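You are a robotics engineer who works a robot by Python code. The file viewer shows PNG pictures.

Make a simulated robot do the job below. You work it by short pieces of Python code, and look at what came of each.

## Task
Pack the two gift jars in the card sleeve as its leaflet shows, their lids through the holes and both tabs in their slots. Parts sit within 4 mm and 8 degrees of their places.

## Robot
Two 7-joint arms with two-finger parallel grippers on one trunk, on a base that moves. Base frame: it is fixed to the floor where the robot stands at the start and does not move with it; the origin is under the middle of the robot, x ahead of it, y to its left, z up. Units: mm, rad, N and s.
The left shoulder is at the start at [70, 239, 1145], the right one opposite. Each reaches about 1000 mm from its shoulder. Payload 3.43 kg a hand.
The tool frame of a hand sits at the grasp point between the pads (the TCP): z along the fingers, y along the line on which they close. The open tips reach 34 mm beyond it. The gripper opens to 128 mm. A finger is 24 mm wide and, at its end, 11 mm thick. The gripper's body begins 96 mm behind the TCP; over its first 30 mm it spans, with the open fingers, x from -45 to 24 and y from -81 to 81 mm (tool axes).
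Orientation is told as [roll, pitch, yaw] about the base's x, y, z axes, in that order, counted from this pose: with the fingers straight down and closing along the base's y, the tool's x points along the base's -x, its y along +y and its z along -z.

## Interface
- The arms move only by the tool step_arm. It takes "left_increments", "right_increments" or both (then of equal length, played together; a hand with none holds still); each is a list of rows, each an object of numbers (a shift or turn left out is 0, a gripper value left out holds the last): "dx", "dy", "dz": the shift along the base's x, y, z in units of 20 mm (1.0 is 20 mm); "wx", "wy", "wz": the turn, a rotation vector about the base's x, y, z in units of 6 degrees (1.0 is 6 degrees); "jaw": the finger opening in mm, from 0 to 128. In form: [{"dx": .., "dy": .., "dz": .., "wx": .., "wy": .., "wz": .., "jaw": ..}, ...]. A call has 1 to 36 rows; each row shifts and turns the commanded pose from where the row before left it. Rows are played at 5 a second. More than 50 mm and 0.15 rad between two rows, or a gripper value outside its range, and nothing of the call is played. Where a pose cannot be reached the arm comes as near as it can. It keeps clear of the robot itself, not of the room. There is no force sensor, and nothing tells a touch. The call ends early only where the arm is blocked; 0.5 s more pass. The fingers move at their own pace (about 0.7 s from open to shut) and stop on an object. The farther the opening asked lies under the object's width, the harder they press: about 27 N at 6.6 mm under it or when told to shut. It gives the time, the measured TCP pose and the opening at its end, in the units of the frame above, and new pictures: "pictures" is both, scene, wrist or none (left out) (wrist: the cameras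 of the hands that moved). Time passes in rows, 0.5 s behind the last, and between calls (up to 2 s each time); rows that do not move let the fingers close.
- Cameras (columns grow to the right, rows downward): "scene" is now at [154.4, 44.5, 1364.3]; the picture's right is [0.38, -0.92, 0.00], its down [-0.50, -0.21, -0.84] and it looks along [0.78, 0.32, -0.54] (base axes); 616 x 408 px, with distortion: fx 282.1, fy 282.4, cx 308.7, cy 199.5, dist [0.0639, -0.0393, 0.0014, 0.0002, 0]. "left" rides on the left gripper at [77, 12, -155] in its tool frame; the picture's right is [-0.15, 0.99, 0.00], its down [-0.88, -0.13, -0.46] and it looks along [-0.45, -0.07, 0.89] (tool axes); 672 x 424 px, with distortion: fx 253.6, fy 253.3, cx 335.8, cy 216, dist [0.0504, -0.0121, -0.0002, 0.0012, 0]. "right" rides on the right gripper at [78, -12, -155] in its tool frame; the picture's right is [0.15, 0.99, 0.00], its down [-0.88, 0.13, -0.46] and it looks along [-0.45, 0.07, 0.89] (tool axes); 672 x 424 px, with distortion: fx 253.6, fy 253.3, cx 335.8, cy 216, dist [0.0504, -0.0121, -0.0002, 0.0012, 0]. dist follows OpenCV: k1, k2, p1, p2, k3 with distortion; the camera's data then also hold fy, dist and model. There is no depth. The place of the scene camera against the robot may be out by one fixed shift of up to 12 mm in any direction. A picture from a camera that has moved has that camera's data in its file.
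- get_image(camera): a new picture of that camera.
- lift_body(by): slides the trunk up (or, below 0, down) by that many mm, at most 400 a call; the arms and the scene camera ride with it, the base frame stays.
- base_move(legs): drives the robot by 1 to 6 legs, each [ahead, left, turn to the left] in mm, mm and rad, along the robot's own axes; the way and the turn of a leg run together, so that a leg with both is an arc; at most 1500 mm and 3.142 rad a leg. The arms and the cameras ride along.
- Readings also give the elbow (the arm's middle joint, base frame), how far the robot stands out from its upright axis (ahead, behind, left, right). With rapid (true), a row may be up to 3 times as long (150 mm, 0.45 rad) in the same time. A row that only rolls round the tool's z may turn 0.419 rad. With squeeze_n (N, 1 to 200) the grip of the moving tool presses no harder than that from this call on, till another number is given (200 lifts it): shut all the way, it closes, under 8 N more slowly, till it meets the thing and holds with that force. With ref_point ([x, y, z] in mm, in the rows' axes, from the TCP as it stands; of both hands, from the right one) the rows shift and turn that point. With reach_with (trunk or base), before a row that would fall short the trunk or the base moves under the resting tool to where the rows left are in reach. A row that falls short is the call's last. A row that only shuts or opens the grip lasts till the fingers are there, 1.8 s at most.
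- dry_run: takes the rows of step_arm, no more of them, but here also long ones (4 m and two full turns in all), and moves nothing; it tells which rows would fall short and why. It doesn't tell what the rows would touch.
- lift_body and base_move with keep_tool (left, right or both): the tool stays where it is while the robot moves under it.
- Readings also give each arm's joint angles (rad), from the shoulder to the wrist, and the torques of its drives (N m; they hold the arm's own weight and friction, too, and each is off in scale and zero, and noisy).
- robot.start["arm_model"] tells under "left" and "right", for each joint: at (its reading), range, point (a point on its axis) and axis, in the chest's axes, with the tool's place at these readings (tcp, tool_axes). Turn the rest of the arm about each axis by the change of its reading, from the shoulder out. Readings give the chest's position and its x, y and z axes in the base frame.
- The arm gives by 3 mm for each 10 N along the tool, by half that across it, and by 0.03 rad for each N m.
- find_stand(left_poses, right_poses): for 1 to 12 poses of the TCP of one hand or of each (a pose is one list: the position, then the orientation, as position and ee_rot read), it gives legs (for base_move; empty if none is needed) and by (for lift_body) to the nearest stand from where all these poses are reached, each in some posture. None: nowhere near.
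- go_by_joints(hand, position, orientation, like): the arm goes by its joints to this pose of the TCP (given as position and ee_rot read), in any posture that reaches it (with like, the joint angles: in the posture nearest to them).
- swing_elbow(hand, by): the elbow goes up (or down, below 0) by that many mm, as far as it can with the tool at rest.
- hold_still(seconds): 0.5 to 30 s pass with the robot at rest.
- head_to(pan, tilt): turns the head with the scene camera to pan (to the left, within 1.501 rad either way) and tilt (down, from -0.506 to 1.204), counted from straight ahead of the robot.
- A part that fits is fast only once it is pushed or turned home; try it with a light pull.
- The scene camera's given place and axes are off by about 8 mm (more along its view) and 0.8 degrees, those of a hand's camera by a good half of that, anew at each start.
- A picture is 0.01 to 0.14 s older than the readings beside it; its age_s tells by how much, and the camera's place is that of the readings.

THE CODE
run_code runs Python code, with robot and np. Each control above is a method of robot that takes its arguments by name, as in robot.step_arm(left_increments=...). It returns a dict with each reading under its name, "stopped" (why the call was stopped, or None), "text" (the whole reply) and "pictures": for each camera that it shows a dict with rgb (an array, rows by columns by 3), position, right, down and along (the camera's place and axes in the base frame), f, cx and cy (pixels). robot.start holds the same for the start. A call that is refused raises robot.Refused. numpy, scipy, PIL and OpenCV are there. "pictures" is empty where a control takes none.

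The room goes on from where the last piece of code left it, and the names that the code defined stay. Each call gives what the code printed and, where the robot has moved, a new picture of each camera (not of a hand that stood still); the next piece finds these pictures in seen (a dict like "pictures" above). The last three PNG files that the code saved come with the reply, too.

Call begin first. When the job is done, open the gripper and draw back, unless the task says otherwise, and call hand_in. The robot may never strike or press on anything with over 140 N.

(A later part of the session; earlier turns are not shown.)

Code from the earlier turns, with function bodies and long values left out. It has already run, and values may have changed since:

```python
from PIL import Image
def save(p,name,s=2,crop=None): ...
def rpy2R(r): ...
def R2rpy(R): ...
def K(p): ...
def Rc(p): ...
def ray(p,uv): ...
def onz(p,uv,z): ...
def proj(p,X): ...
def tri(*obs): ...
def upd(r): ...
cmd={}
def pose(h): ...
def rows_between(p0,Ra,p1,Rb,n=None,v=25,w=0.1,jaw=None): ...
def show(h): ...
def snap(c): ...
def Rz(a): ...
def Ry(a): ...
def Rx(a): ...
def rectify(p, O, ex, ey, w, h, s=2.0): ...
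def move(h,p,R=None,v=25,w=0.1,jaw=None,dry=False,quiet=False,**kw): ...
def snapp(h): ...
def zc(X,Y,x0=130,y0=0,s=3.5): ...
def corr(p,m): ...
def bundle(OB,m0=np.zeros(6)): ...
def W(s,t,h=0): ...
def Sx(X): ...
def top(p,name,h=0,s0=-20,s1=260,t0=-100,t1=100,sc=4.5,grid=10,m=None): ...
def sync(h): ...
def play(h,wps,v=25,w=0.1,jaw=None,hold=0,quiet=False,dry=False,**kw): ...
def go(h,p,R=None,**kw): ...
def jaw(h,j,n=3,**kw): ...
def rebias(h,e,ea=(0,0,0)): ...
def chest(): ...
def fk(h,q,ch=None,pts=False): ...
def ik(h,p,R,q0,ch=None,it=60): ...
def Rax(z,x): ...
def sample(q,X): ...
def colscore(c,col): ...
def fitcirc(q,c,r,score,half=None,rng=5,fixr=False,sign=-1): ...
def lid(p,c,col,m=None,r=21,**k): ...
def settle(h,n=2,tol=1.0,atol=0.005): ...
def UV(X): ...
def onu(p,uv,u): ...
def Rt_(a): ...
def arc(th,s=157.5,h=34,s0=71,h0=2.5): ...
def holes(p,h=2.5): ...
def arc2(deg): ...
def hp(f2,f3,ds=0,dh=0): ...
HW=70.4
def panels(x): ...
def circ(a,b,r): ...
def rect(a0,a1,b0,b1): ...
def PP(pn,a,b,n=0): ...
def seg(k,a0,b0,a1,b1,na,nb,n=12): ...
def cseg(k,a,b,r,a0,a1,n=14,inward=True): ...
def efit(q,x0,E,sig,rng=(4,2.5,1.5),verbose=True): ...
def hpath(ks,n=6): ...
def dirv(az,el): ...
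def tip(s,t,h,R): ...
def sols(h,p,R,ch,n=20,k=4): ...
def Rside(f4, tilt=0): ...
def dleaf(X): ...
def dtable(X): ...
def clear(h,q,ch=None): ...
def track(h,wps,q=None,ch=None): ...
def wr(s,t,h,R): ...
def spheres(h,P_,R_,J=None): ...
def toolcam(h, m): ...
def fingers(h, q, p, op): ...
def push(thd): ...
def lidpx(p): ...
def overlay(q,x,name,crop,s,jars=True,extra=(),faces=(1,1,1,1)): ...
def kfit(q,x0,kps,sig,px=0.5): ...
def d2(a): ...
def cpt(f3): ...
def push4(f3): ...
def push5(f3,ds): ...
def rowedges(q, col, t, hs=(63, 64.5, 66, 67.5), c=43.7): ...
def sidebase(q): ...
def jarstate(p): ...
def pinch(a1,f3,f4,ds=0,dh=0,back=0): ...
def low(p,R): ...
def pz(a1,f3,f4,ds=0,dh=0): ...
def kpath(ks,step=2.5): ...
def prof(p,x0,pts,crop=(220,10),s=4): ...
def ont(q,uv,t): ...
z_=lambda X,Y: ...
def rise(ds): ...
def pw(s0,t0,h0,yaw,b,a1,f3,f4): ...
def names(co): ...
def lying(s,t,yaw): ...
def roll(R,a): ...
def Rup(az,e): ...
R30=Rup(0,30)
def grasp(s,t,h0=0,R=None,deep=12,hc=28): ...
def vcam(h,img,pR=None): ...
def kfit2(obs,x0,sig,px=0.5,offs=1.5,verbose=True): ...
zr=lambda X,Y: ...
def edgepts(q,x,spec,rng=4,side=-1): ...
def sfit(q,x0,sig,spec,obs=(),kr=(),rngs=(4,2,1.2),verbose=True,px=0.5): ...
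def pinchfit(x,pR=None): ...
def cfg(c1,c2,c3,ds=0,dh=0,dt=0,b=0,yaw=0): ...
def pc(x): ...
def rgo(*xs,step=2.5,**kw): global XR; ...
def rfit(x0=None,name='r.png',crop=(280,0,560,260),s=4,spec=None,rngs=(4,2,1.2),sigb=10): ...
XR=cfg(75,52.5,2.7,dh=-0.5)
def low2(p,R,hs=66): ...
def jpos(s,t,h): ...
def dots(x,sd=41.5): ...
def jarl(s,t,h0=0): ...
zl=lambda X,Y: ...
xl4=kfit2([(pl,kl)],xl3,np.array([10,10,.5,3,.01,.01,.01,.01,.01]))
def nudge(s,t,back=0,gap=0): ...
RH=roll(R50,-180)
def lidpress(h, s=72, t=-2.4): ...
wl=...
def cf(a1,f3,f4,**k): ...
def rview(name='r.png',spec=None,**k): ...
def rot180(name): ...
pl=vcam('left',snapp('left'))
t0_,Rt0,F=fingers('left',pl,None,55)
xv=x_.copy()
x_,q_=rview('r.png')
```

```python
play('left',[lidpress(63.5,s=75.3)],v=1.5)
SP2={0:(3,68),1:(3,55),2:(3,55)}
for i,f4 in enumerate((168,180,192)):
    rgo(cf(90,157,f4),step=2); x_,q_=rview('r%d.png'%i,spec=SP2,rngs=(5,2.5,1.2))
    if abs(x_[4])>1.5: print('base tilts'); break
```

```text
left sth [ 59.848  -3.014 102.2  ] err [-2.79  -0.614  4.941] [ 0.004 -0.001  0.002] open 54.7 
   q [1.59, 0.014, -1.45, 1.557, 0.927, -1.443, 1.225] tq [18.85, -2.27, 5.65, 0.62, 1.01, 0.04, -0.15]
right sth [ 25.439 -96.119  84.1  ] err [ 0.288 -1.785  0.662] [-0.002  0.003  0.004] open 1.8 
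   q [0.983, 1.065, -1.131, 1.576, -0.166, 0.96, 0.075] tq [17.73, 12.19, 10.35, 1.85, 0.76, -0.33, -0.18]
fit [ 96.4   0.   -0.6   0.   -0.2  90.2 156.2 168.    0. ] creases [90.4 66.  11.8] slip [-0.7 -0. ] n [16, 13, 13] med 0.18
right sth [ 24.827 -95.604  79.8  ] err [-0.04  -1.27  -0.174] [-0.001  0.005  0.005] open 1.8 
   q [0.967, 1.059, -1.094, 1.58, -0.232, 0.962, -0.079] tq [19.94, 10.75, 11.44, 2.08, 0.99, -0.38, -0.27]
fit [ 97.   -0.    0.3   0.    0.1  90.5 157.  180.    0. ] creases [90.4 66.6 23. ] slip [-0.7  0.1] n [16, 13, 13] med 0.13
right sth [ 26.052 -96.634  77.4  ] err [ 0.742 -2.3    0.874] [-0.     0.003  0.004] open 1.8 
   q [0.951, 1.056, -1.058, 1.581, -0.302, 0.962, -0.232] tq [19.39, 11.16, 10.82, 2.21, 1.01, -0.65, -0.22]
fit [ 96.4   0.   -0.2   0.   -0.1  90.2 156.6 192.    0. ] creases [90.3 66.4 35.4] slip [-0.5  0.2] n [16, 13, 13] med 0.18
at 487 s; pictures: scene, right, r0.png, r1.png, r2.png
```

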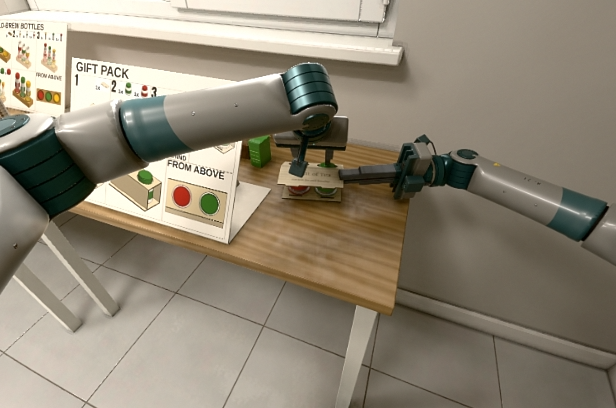

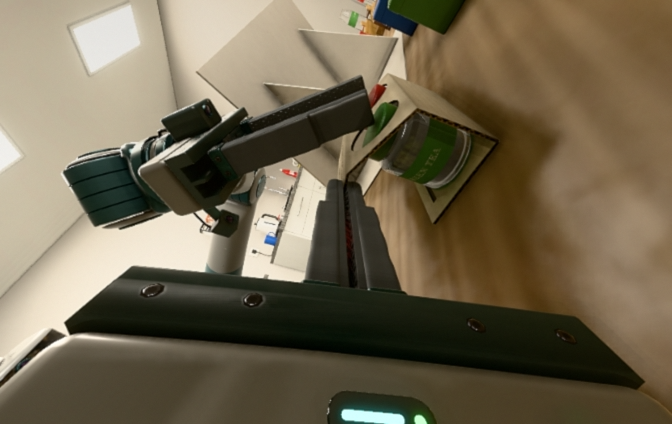

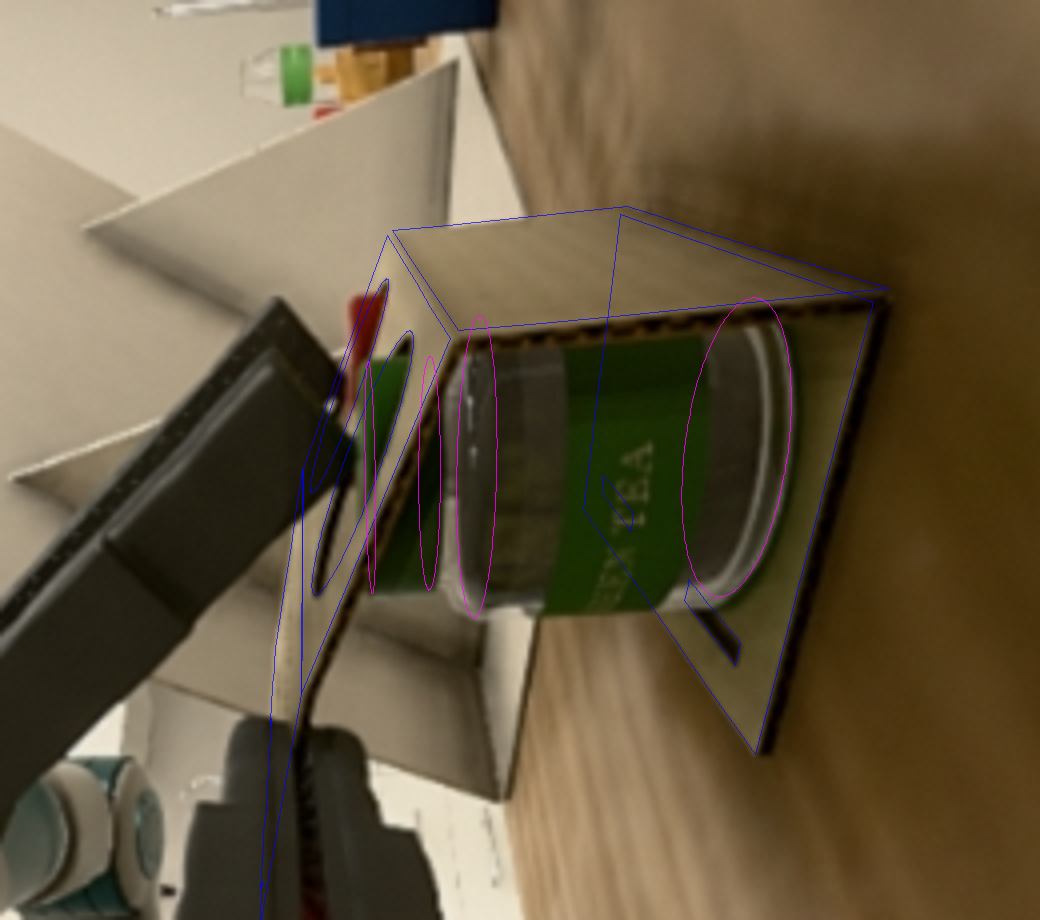

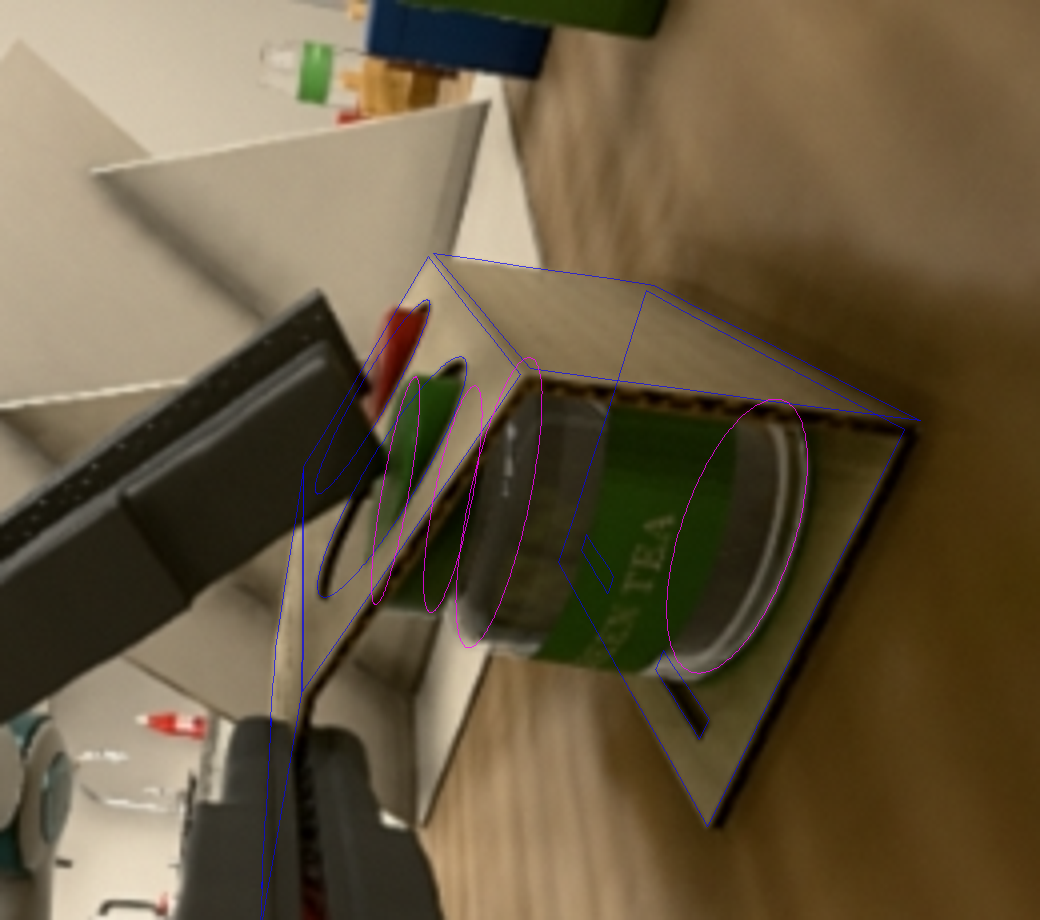

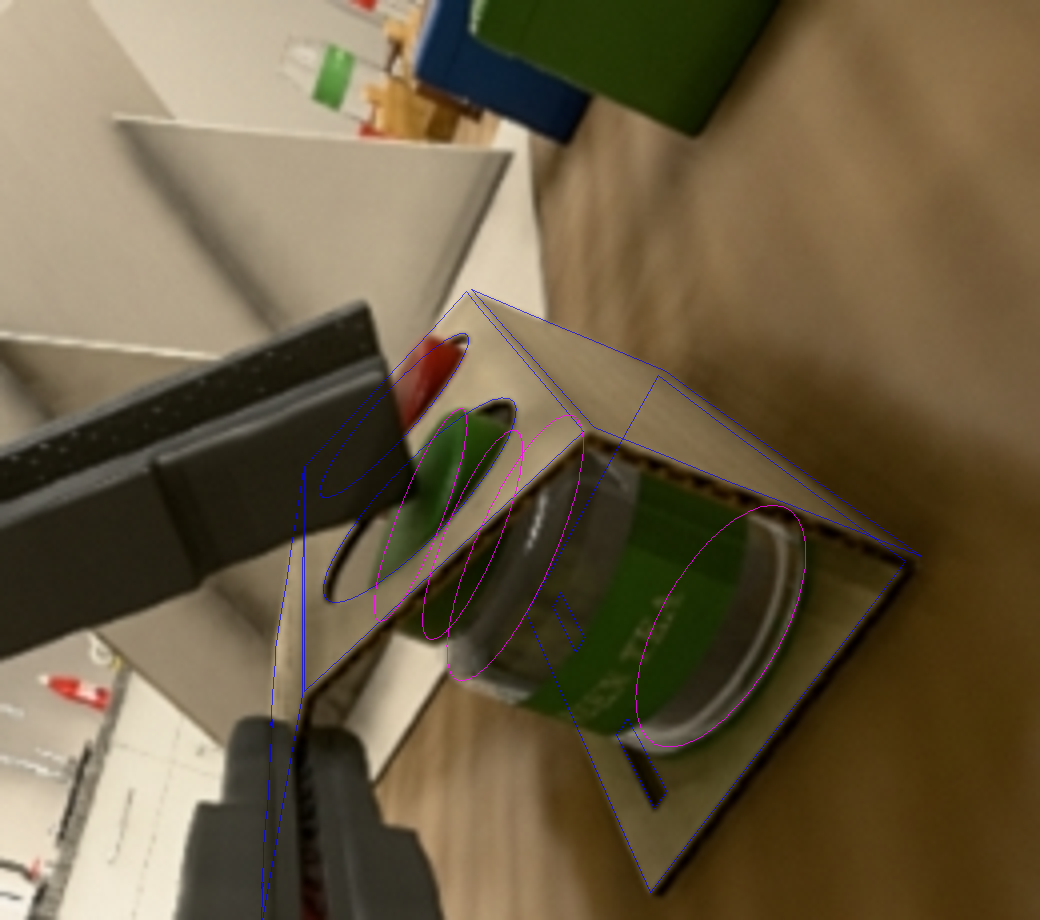

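```python
ks=[cf(90,157,206),cf(90,158,220),cf(90,162,235),cf(90,167,250)]
track('right',[pc(k) for k in ks]+[pc(cf(89,175,267)),pc(cf(90,180,270))]); print([low2(*pc(k)) for k in ks])
def rview(name='r.png',spec=None,crop=(290,50,510,270),s=4,**k):
    x_,q_=rfit(name=None,spec=spec,**k); pn=panels(x_); ex=[]
    for r_,n in ((25,2.5),(20.3,68)):
        c=circ(41.5,-33.2,r_); ex.append(PP(pn[0],c[:,0],c[:,1],n))
    if name: overlay(q_,x_,name,list(crop),s,jars=False,faces=(1,-1,-1,-1),extra=ex)
    return x_,q_
for i,k in enumerate(ks):
    rgo(k,step=2.5,quiet=(i<3)); x_,q_=rview('r%d.png'%i,spec={0:(3,68),1:(3,55),2:(3,50)},rngs=(4,2.5,1.2))
    if abs(x_[4])>1.5: print('base tilts'); break
```

```text
[ 0.94  1.05 -1.02  1.59 -0.38  0.94 -0.41] err 0.000 elbow [-197. -544.  102.] wrist [  63. -327.   89.] leaf/table/wall [209. -14. 148.]
[ 0.92  1.05 -0.98  1.61 -0.45  0.92 -0.59] err 0.000 elbow [-199. -545.   98.] wrist [  60. -327.   93.] leaf/table/wall [209.  -8. 155.]
[ 0.88  1.05 -0.94  1.63 -0.53  0.89 -0.8 ] err 0.000 elbow [-203. -547.   93.] wrist [  54. -327.   93.] leaf/table/wall [211.   0. 159.]
[ 0.84  1.04 -0.89  1.65 -0.6   0.85 -1.01] err 0.000 elbow [-208. -548.   86.] wrist [  48. -327.   91.] leaf/table/wall [214.   9. 164.]
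[ 0.78  1.03 -0.83  1.67 -0.67  0.81 -1.26] err 0.000 elbow [-214. -549.   75.] wrist [  41. -327.   85.] leaf/table/wall [218.  16. 170.]
[ 0.76  1.03 -0.82  1.68 -0.68  0.8  -1.32] err 0.000 elbow [-217. -549.   71.] wrist [  38. -327.   80.] leaf/table/wall [223.  11. 172.]
[np.float64(9.6), np.float64(12.5), np.float64(17.3), np.float64(20.4)]
fit [ 97.1  -0.   -0.8   0.    0.4  91.1 155.5 206.    0. ] creases [90.8 64.4 50.5] slip [-0.9  0.1] n [16, 13, 11] med 0.15
fit [ 97.2  -0.   -0.4   0.    0.5  91.4 156.5 220.    0. ] creases [90.9 65.1 63.5] slip [-0.8 -0.2] n [16, 13, 11] med 0.12
fit [ 97.9   0.    0.1   0.    0.7  95.3 160.2 235.    0. ] creases [94.7 64.8 74.8] slip [ 0.4 -2.8] n [13, 12, 11] med 0.54
right sth [ 32.947 -95.116  54.3  ] err [-0.036 -0.783 -0.522] [-0.003 -0.     0.002] open 1.8 
   q [0.824, 1.051, -0.876, 1.656, -0.59, 0.862, -1.019] tq [17.67, 12.55, 10.7, 2.1, 0.81, -0.94, -0.17]
fit [ 97.9  -0.   -0.3   0.    0.2  91.3 166.1 250.    0. ] creases [91.1 74.8 83.9] slip [-0.6  0.8] n [9, 13, 11] med 0.01
at 494 s; pictures: scene, right, r1.png, r2.png, r3.png
```

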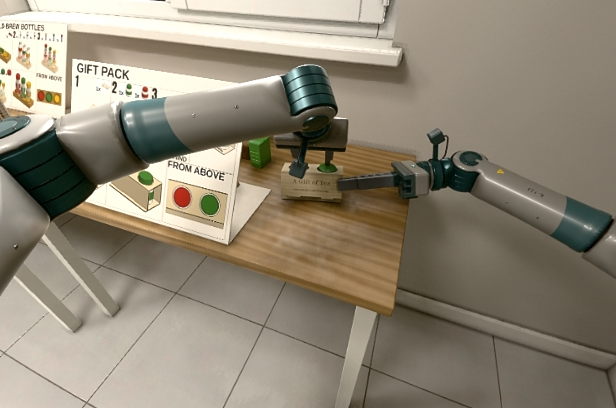

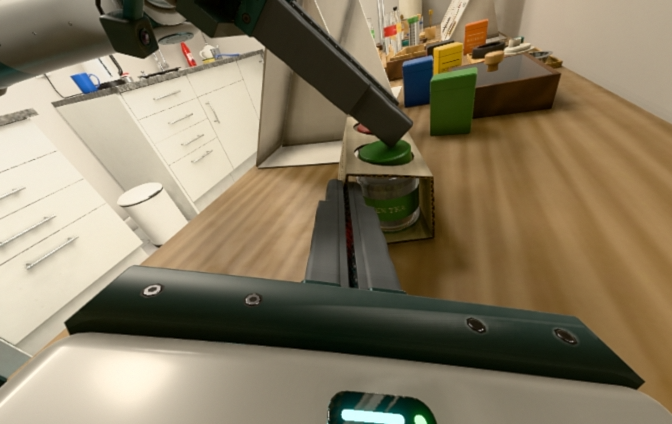

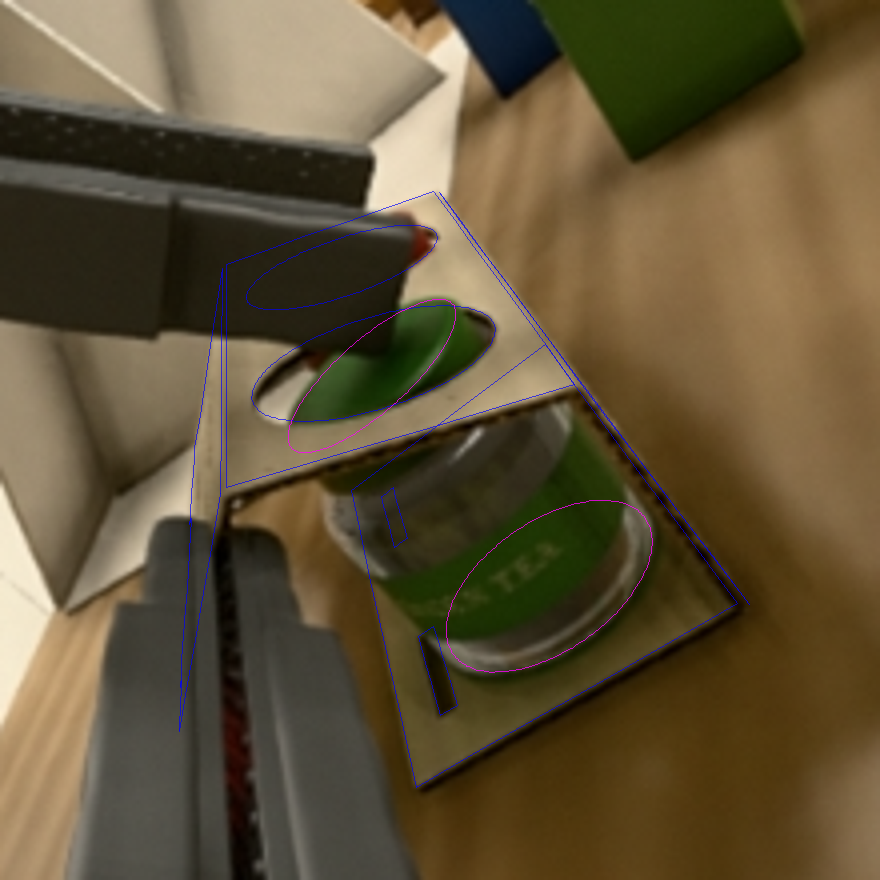

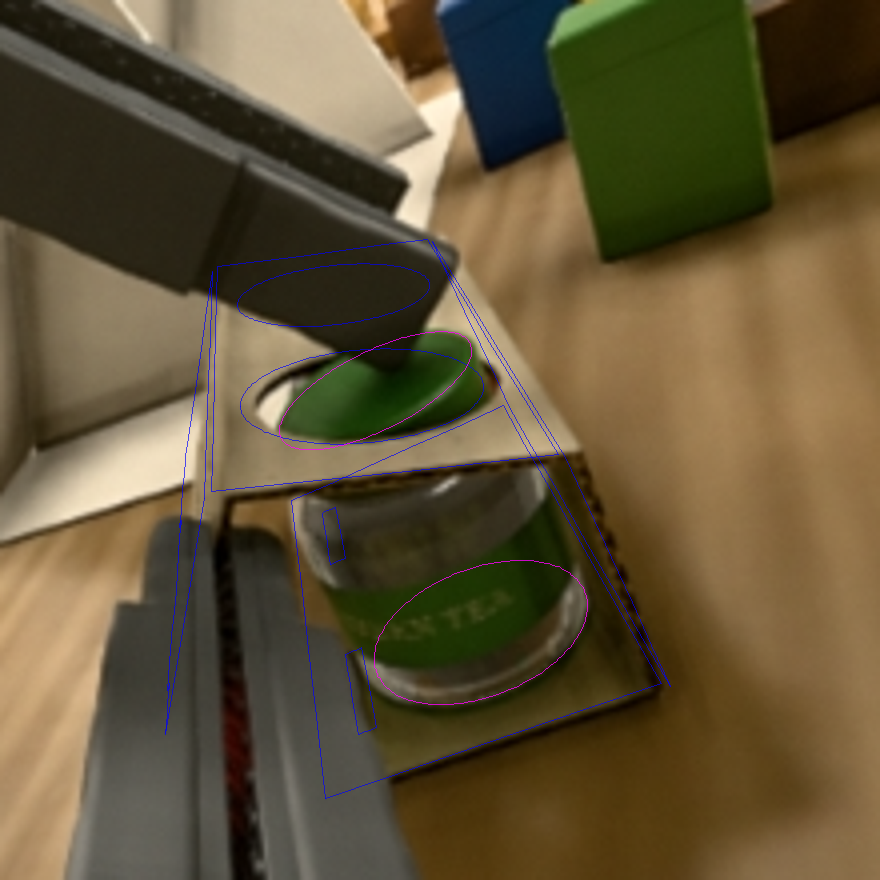

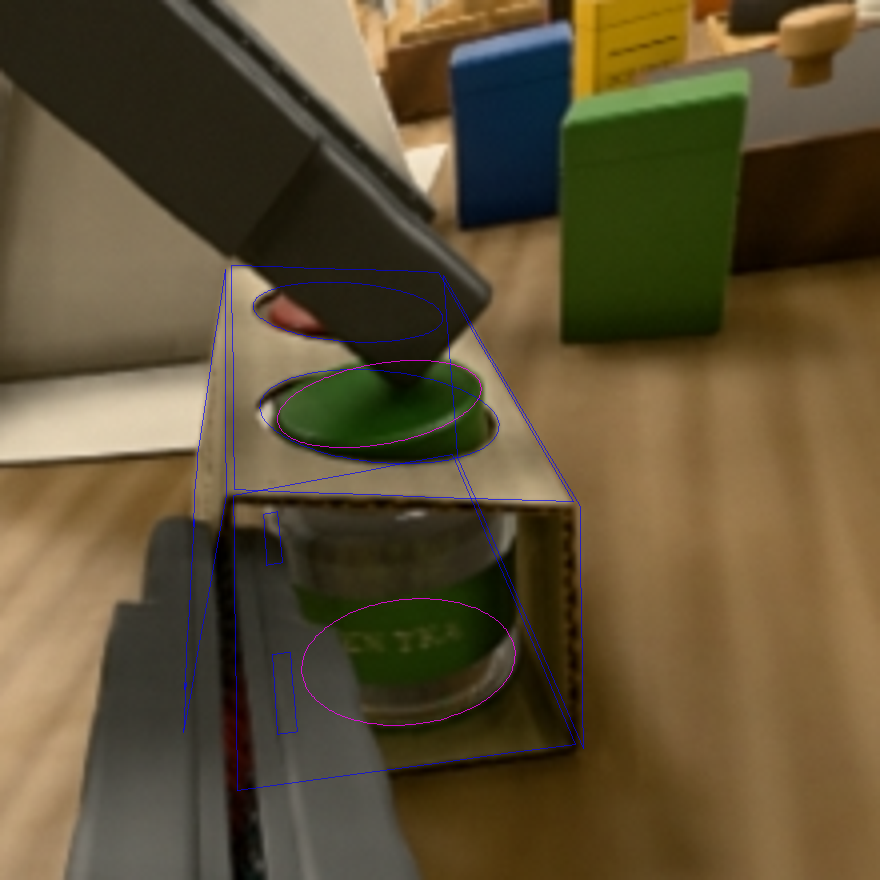

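```python
S0=26.5; H0=-0.2
def lview(name='l.png',crop=(210,50,430,200),s=6,x=None):
    q=vcam('left',snapp('left'))
    if x is None: save(q,name,s,list(crop))
    else: overlay(q,x,name,list(crop),s,jars=False,faces=(1,-1,-1,-1))
    rot180(name); return q
rgo(cf(89.5,169,256),cf(89,172,263),step=2)
x_,q_=rview('r.png',spec={0:(40,68),1:(3,55),2:(3,50)},rngs=(3,2,1.2))
L1=lview()
```

```text
right sth [ 39.091 -95.58   49.3  ] err [ 0.871 -1.246  0.843] [ 0.001 -0.005  0.003] open 1.8 
   q [0.784, 1.042, -0.824, 1.665, -0.653, 0.834, -1.208] tq [17.27, 13.2, 10.36, 3.23, 0.58, -1.36, -0.12]
fit [ 96.4  -0.   -1.9   0.   -0.   87.4 170.  263.    0. ] creases [87.5 82.5 93. ] slip [-0.4  1. ] n [4, 13, 11] med 0.11
at 496 s; pictures: scene, right, r.png, l.png
```

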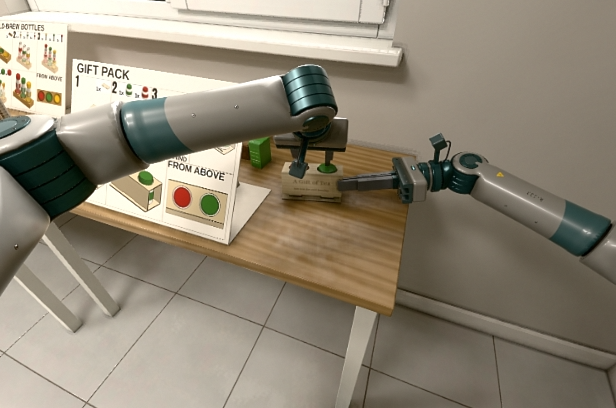

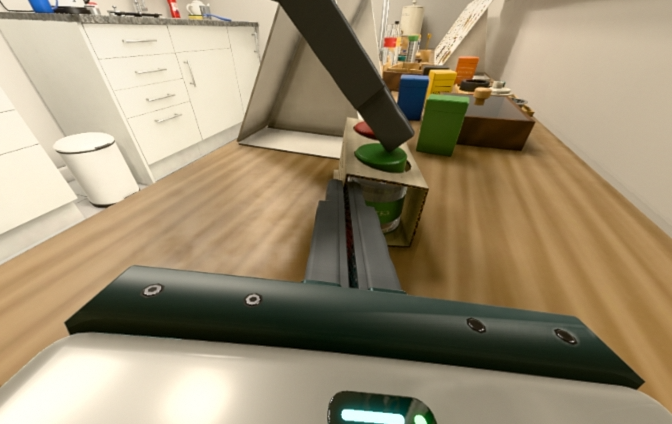

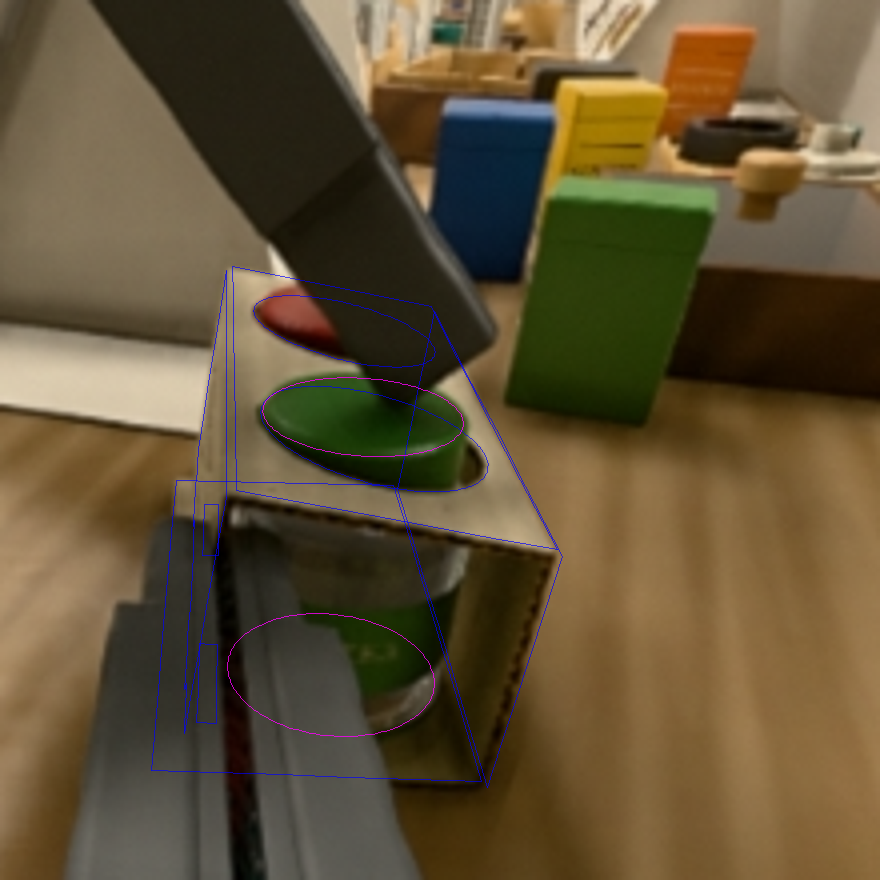

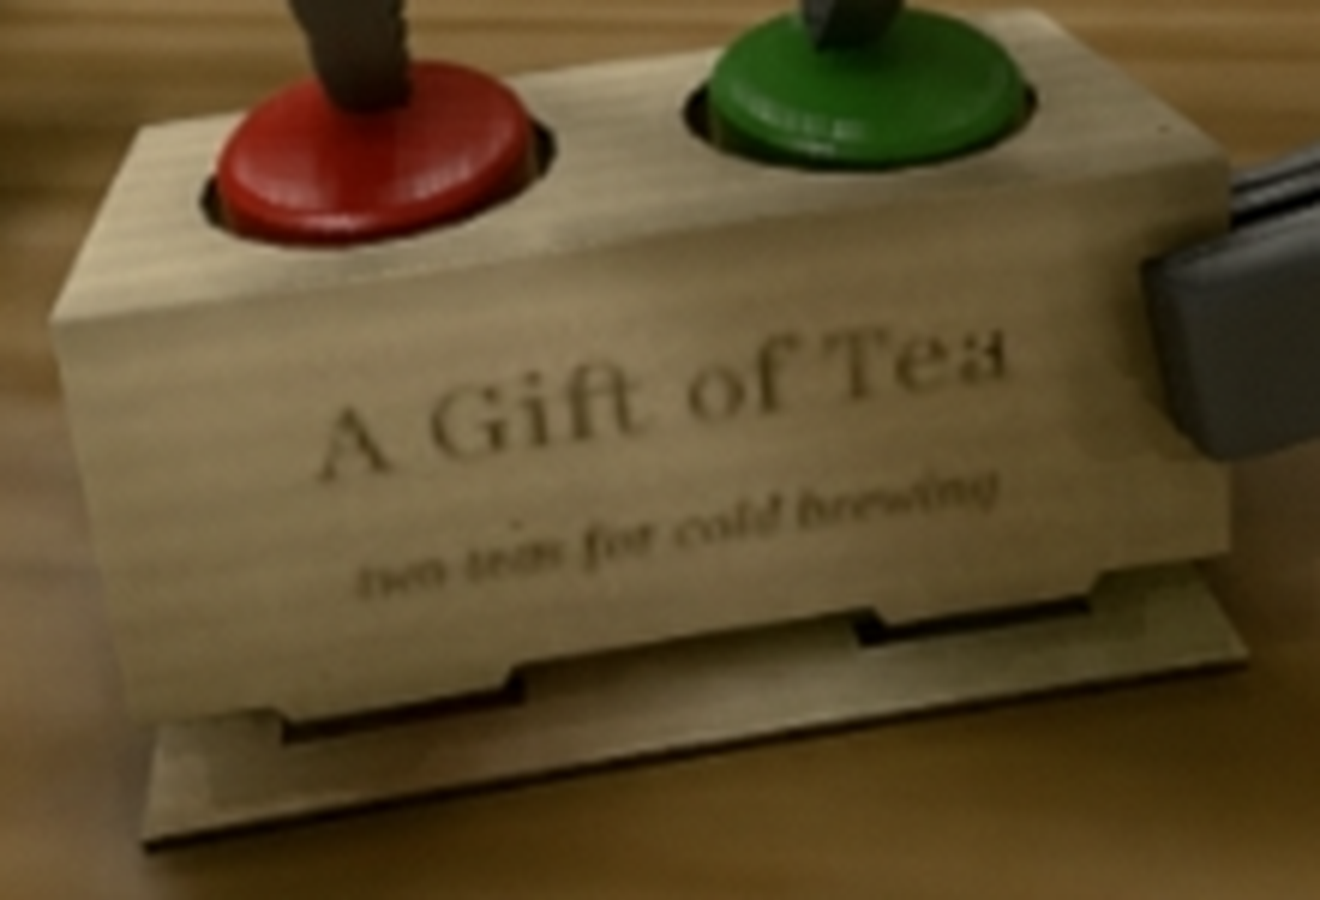

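```python
zq=lambda X,Y:zc(1319-X,899-Y,210,50,6)
KB=[((0,0,HW,1.5),zq(141,840)),((0,0,-HW,1.5),zq(1249,655)),((0,9.5,53.7,1.5),zq(283,744)),((0,9.5,22.3,1.5),zq(524,699)),((0,9.5,-22.3,1.5),zq(860,647)),((0,9.5,-53.7,1.5),zq(1090,608))]
kl=KB+[((3,55.5,HW,-1.5),zq(133,727)),((3,55.5,-HW,-1.5),zq(1228,549)),((3,58.6,52.3,-1.5),zq(286,724)),((3,58.6,24,-1.5),zq(506,684)),((3,58.6,-24,-1.5),zq(884,626)),((3,58.6,-52.3,-1.5),zq(1087,594)),
 ((3,-1,HW,-1.0),zq(51,320)),((3,-1,-HW,-1.0),zq(1229,158)),((2,-1,HW,-1.0),zq(141,126)),((2,-1,-HW,-1.0),zq(1038,8))]
x0=np.array([98,-3,1,-.4,0,88,171,263,0.])
xq=kfit2([(L1,kl)],x0,np.array([10,10,10,3,.4,5,5,.5,.5]))
def tab(x):
    pn=panels(x); o,d,e,n=pn[0]; T=PP(pn[3],58.6,0)-o; return 'tab tip: s %.2f (slot 11.75), above card top %.2f'%(T@d,T@n-1.5)
print(tab(xq)); print('right fit',tab(x_)); print('cmd',tab(XR))
overlay(L1,xq,'l.png',[210,50,430,200],6,jars=False,faces=(1,-1,-1,-1)); rot180('l.png')
```

```text
x [101.   -2.8  -6.6  -0.1  -0.1  87.9 170.5 263.3   0.2] 
sd [0.4 0.3 0.4 0.3 0.3 0.5 0.4 0.4 0.3] 
res [ 0.1  0.4  0.   0.2 -0.1  0.2 -0.3 -0.4  0.1 -0.1  0.1 -0.7 -0.1 -0.2  0.1 -0.6  0.2  0.2 -0.6 -0.1  0.9  0.1 -0.8  0.2  0.2 -0.2 -0.2  0.6 -0.3  0.1  1.4
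  0.1]
tab tip: s 7.77 (slot 11.75), above card top 6.95
right fit tab tip: s 8.09 (slot 11.75), above card top 7.54
cmd tab tip: s 6.23 (slot 11.75), above card top 5.54
at 496 s; pictures: l.png
```

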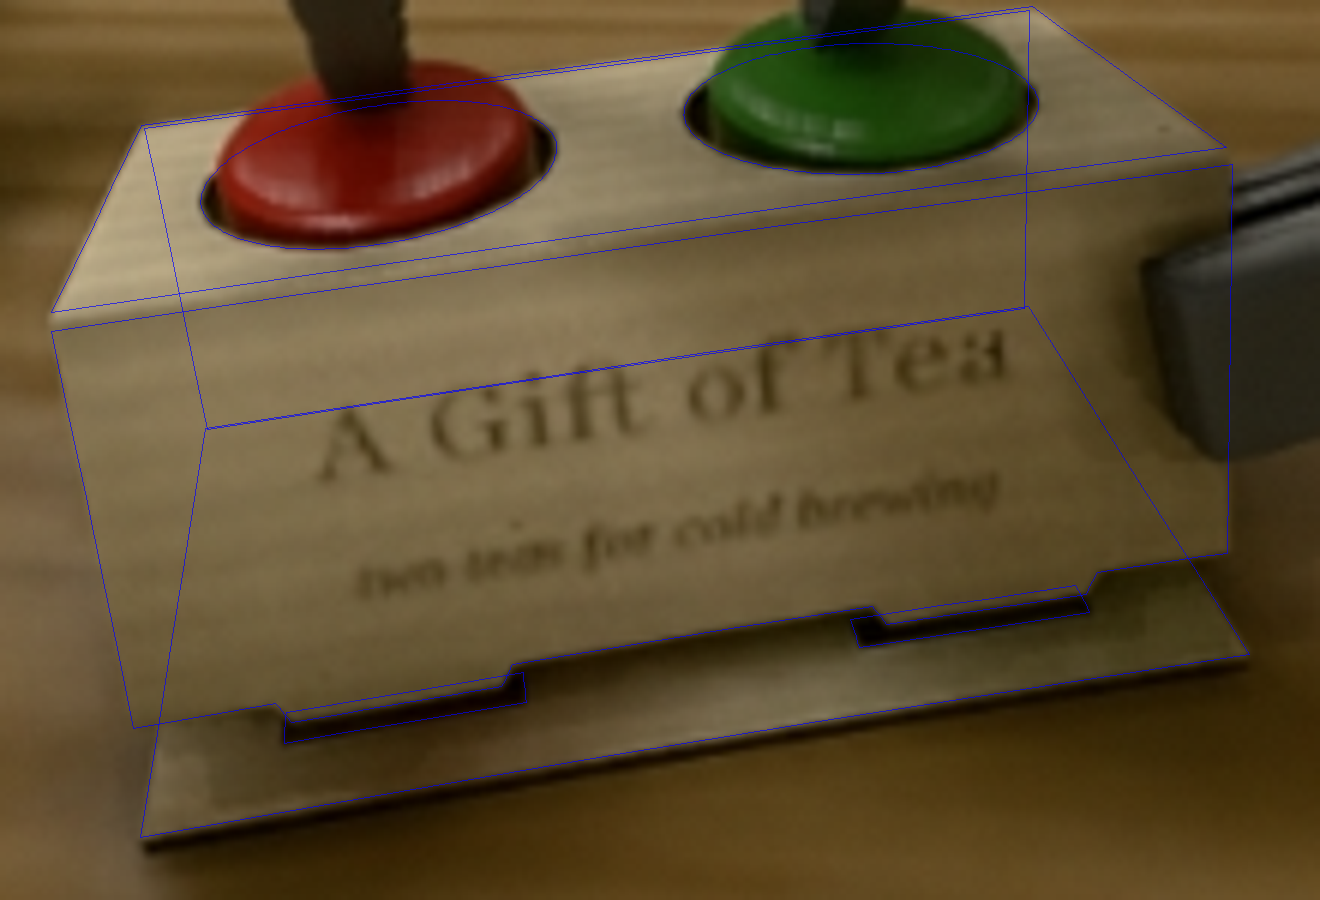

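```python
S0=24.9; H0=-1.7
XR=cf(87.6,170.2,263)
print(Sx(pc(XR)[0])-Sx(cmd['right'][0]))
k=cf(88.8,175.3,268.4); print(tab(k))
rgo(k,step=1.2)
SPF={0:(44,68),1:(3,55),2:(3,50)}
x_,q_=rview('r.png',spec=SPF,rngs=(3,2,1.2),sigb=0.3); print(tab(x_))
xo=xq.copy(); xo[5:8]=x_[5:8]-x_[4]+xq[4]
L2_=lview(x=xo,crop=(220,60,420,130),s=7)
q=lview('a.png',crop=(220,60,420,130),s=7)
```

```text
[ 0.079 -0.     0.29 ]
tab tip: s 11.56 (slot 11.75), above card top 1.74
right sth [ 38.922 -96.091  44.7  ] err [ 0.915 -1.758  1.205] [ 0.001 -0.005 -0.004] open 1.8 
   q [0.775, 1.049, -0.833, 1.681, -0.653, 0.803, -1.307] tq [17.35, 13.6, 10.29, 3.21, 0.72, -1.1, -0.2]
fit [ 96.9   0.   -1.6   0.    0.   89.  174.9 268.4   0. ] creases [89.  85.9 93.5] slip [-0.5  1. ] n [3, 13, 11] med 0.11
tab tip: s 11.38 (slot 11.75), above card top 2.19
at 497 s; pictures: scene, right, r.png, l.png, a.png
```

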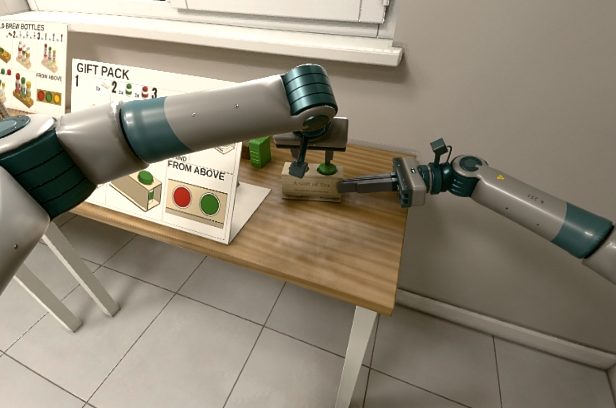

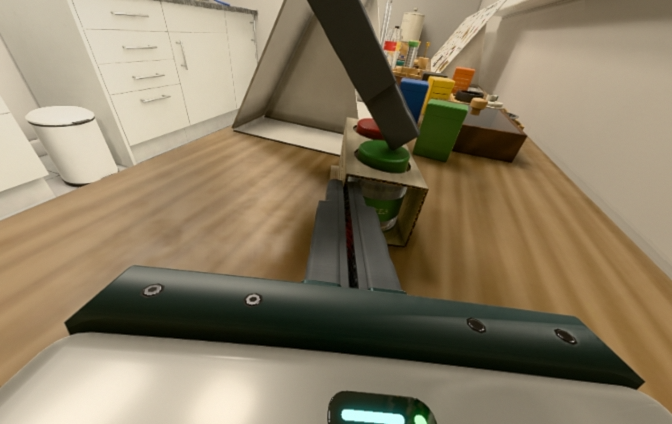

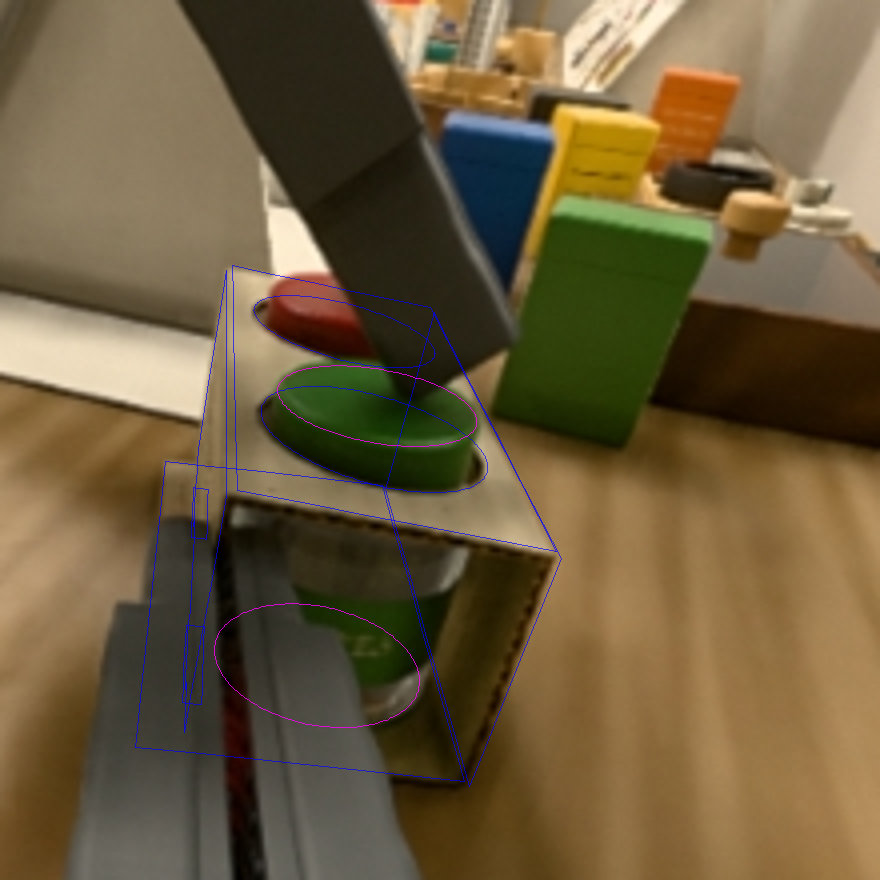

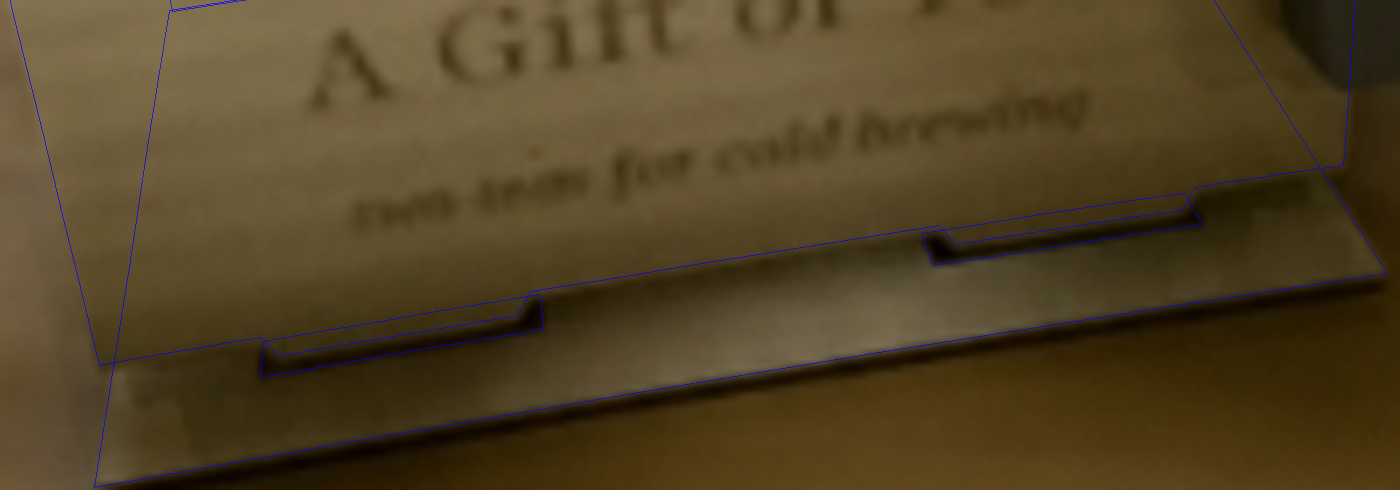

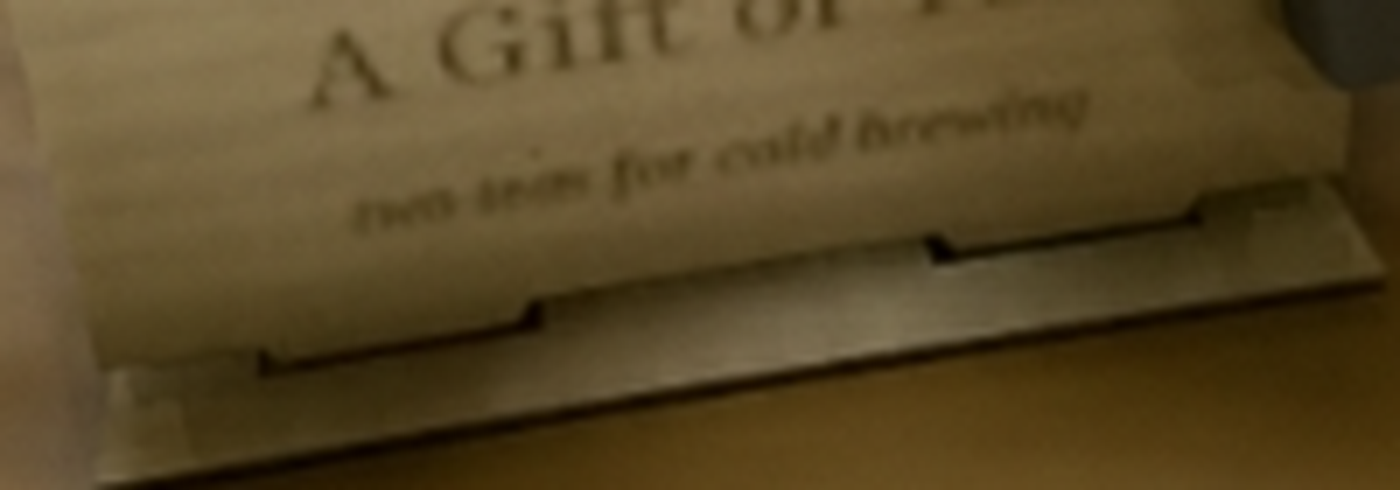

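```python
from scipy.optimize import fsolve
def tabcfg(s,h,f4):
    def f(z):
        pn=panels(cf(z[0],z[1],f4)); o,d,e,n=pn[0]; T=PP(pn[3],58.6,0)-o; return [T@d-s,T@n-1.5-h]
    z=fsolve(f,[89,177]); return cf(z[0],z[1],f4)
rgo(tabcfg(12.2,0.8,268.8),step=.7,quiet=True); rgo(tabcfg(12.2,-0.6,269.0),step=.7)
x_,q_=rview(None,spec=SPF,rngs=(3,2,1.2),sigb=0.3); print(tab(x_))
xo=xq.copy(); xo[5:8]=x_[5:8]-x_[4]+xq[4]
L3=lview(x=xo,crop=(220,60,420,130),s=7)
q=lview('a.png',crop=(220,60,420,130),s=7)
```

```text
right sth [ 38.242 -96.434  42.   ] err [ 0.03  -2.1    0.836] [-0.001 -0.005  0.001] open 1.8 
   q [0.768, 1.047, -0.829, 1.677, -0.654, 0.803, -1.321] tq [17.07, 13.37, 11.01, 2.04, 0.91, -1.05, -0.11]
fit [ 97.1   0.   -1.4   0.    0.   89.1 177.1 269.    0. ] creases [89.1 88.  91.9] slip [-0.8  0.9] n [4, 13, 11] med 0.14
tab tip: s 11.72 (slot 11.75), above card top -0.09
at 499 s; pictures: scene, right, l.png, a.png
```

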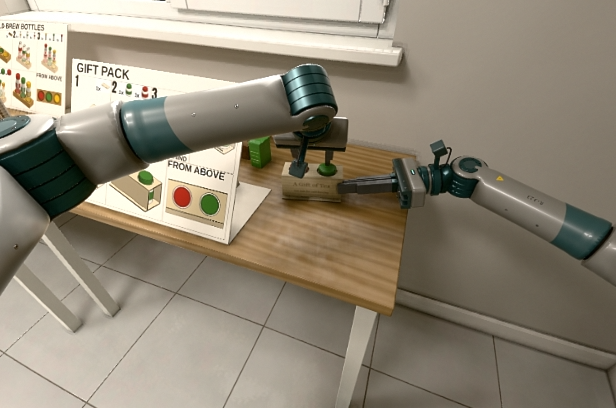

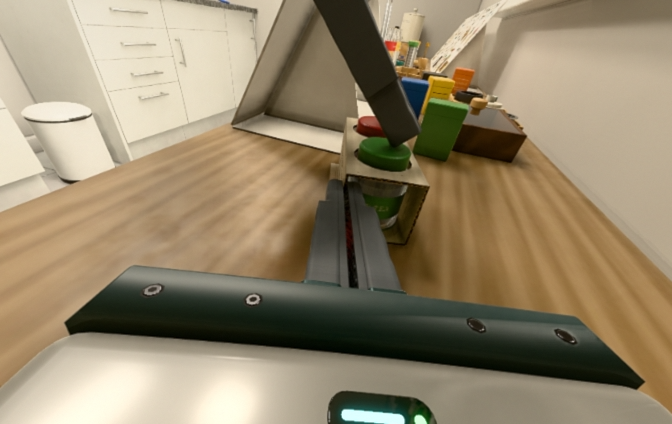

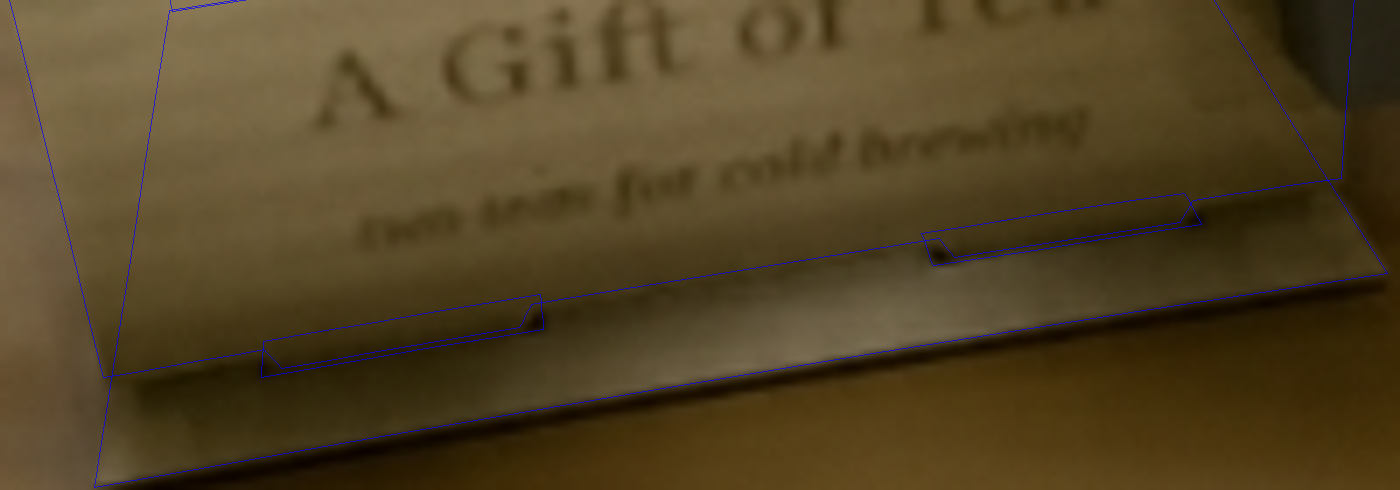

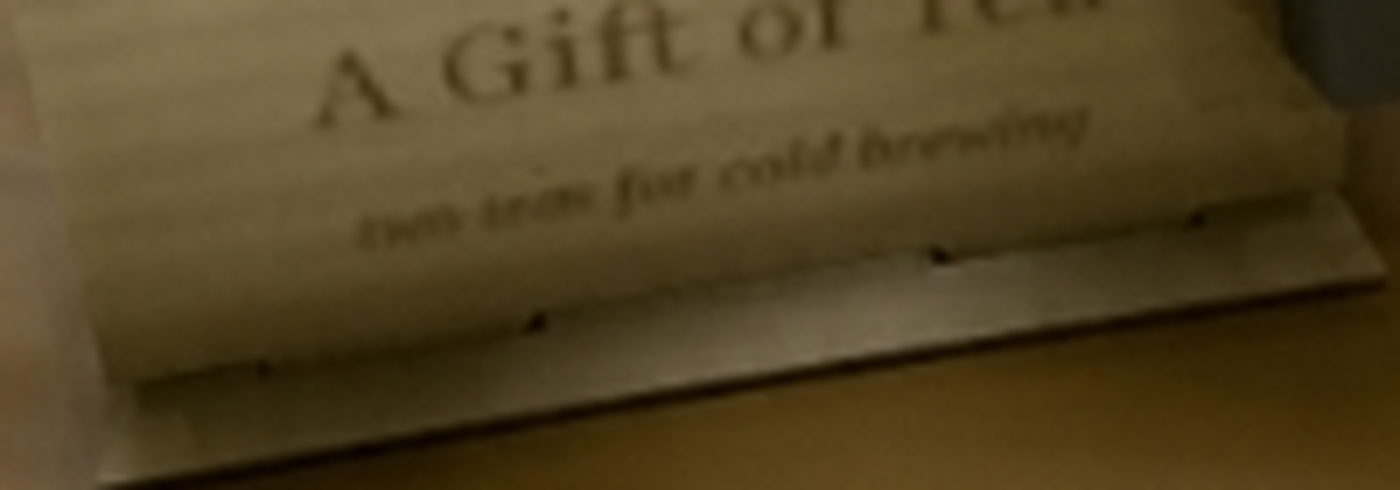

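```python
rgo(tabcfg(12.6,-1.0,269.2),step=.7,quiet=True); rgo(tabcfg(12.6,-2.2,269.5),step=.7)
x_,q_=rview(None,spec=SPF,rngs=(3,2,1.2),sigb=0.3); print(tab(x_))
xo=xq.copy(); xo[5:8]=x_[5:8]-x_[4]+xq[4]
L4=lview(x=xo,crop=(220,60,420,130),s=7)
q=lview('a.png',crop=(220,60,420,130),s=7)
```

```text
right sth [ 38.741 -96.462  40.9  ] err [ 0.496 -2.128  1.328] [-0.002 -0.005 -0.005] open 1.8 
   q [0.763, 1.049, -0.826, 1.684, -0.656, 0.794, -1.328] tq [16.56, 13.06, 10.21, 3.31, 0.97, -0.28, -0.1]
fit [ 97.2  -0.   -1.9   0.    0.   89.3 178.  269.5   0. ] creases [89.3 88.7 91.5] slip [-0.9  0.8] n [4, 13, 11] med 0.12
tab tip: s 11.97 (slot 11.75), above card top -1.08
at 499 s; pictures: scene, l.png, a.png
```

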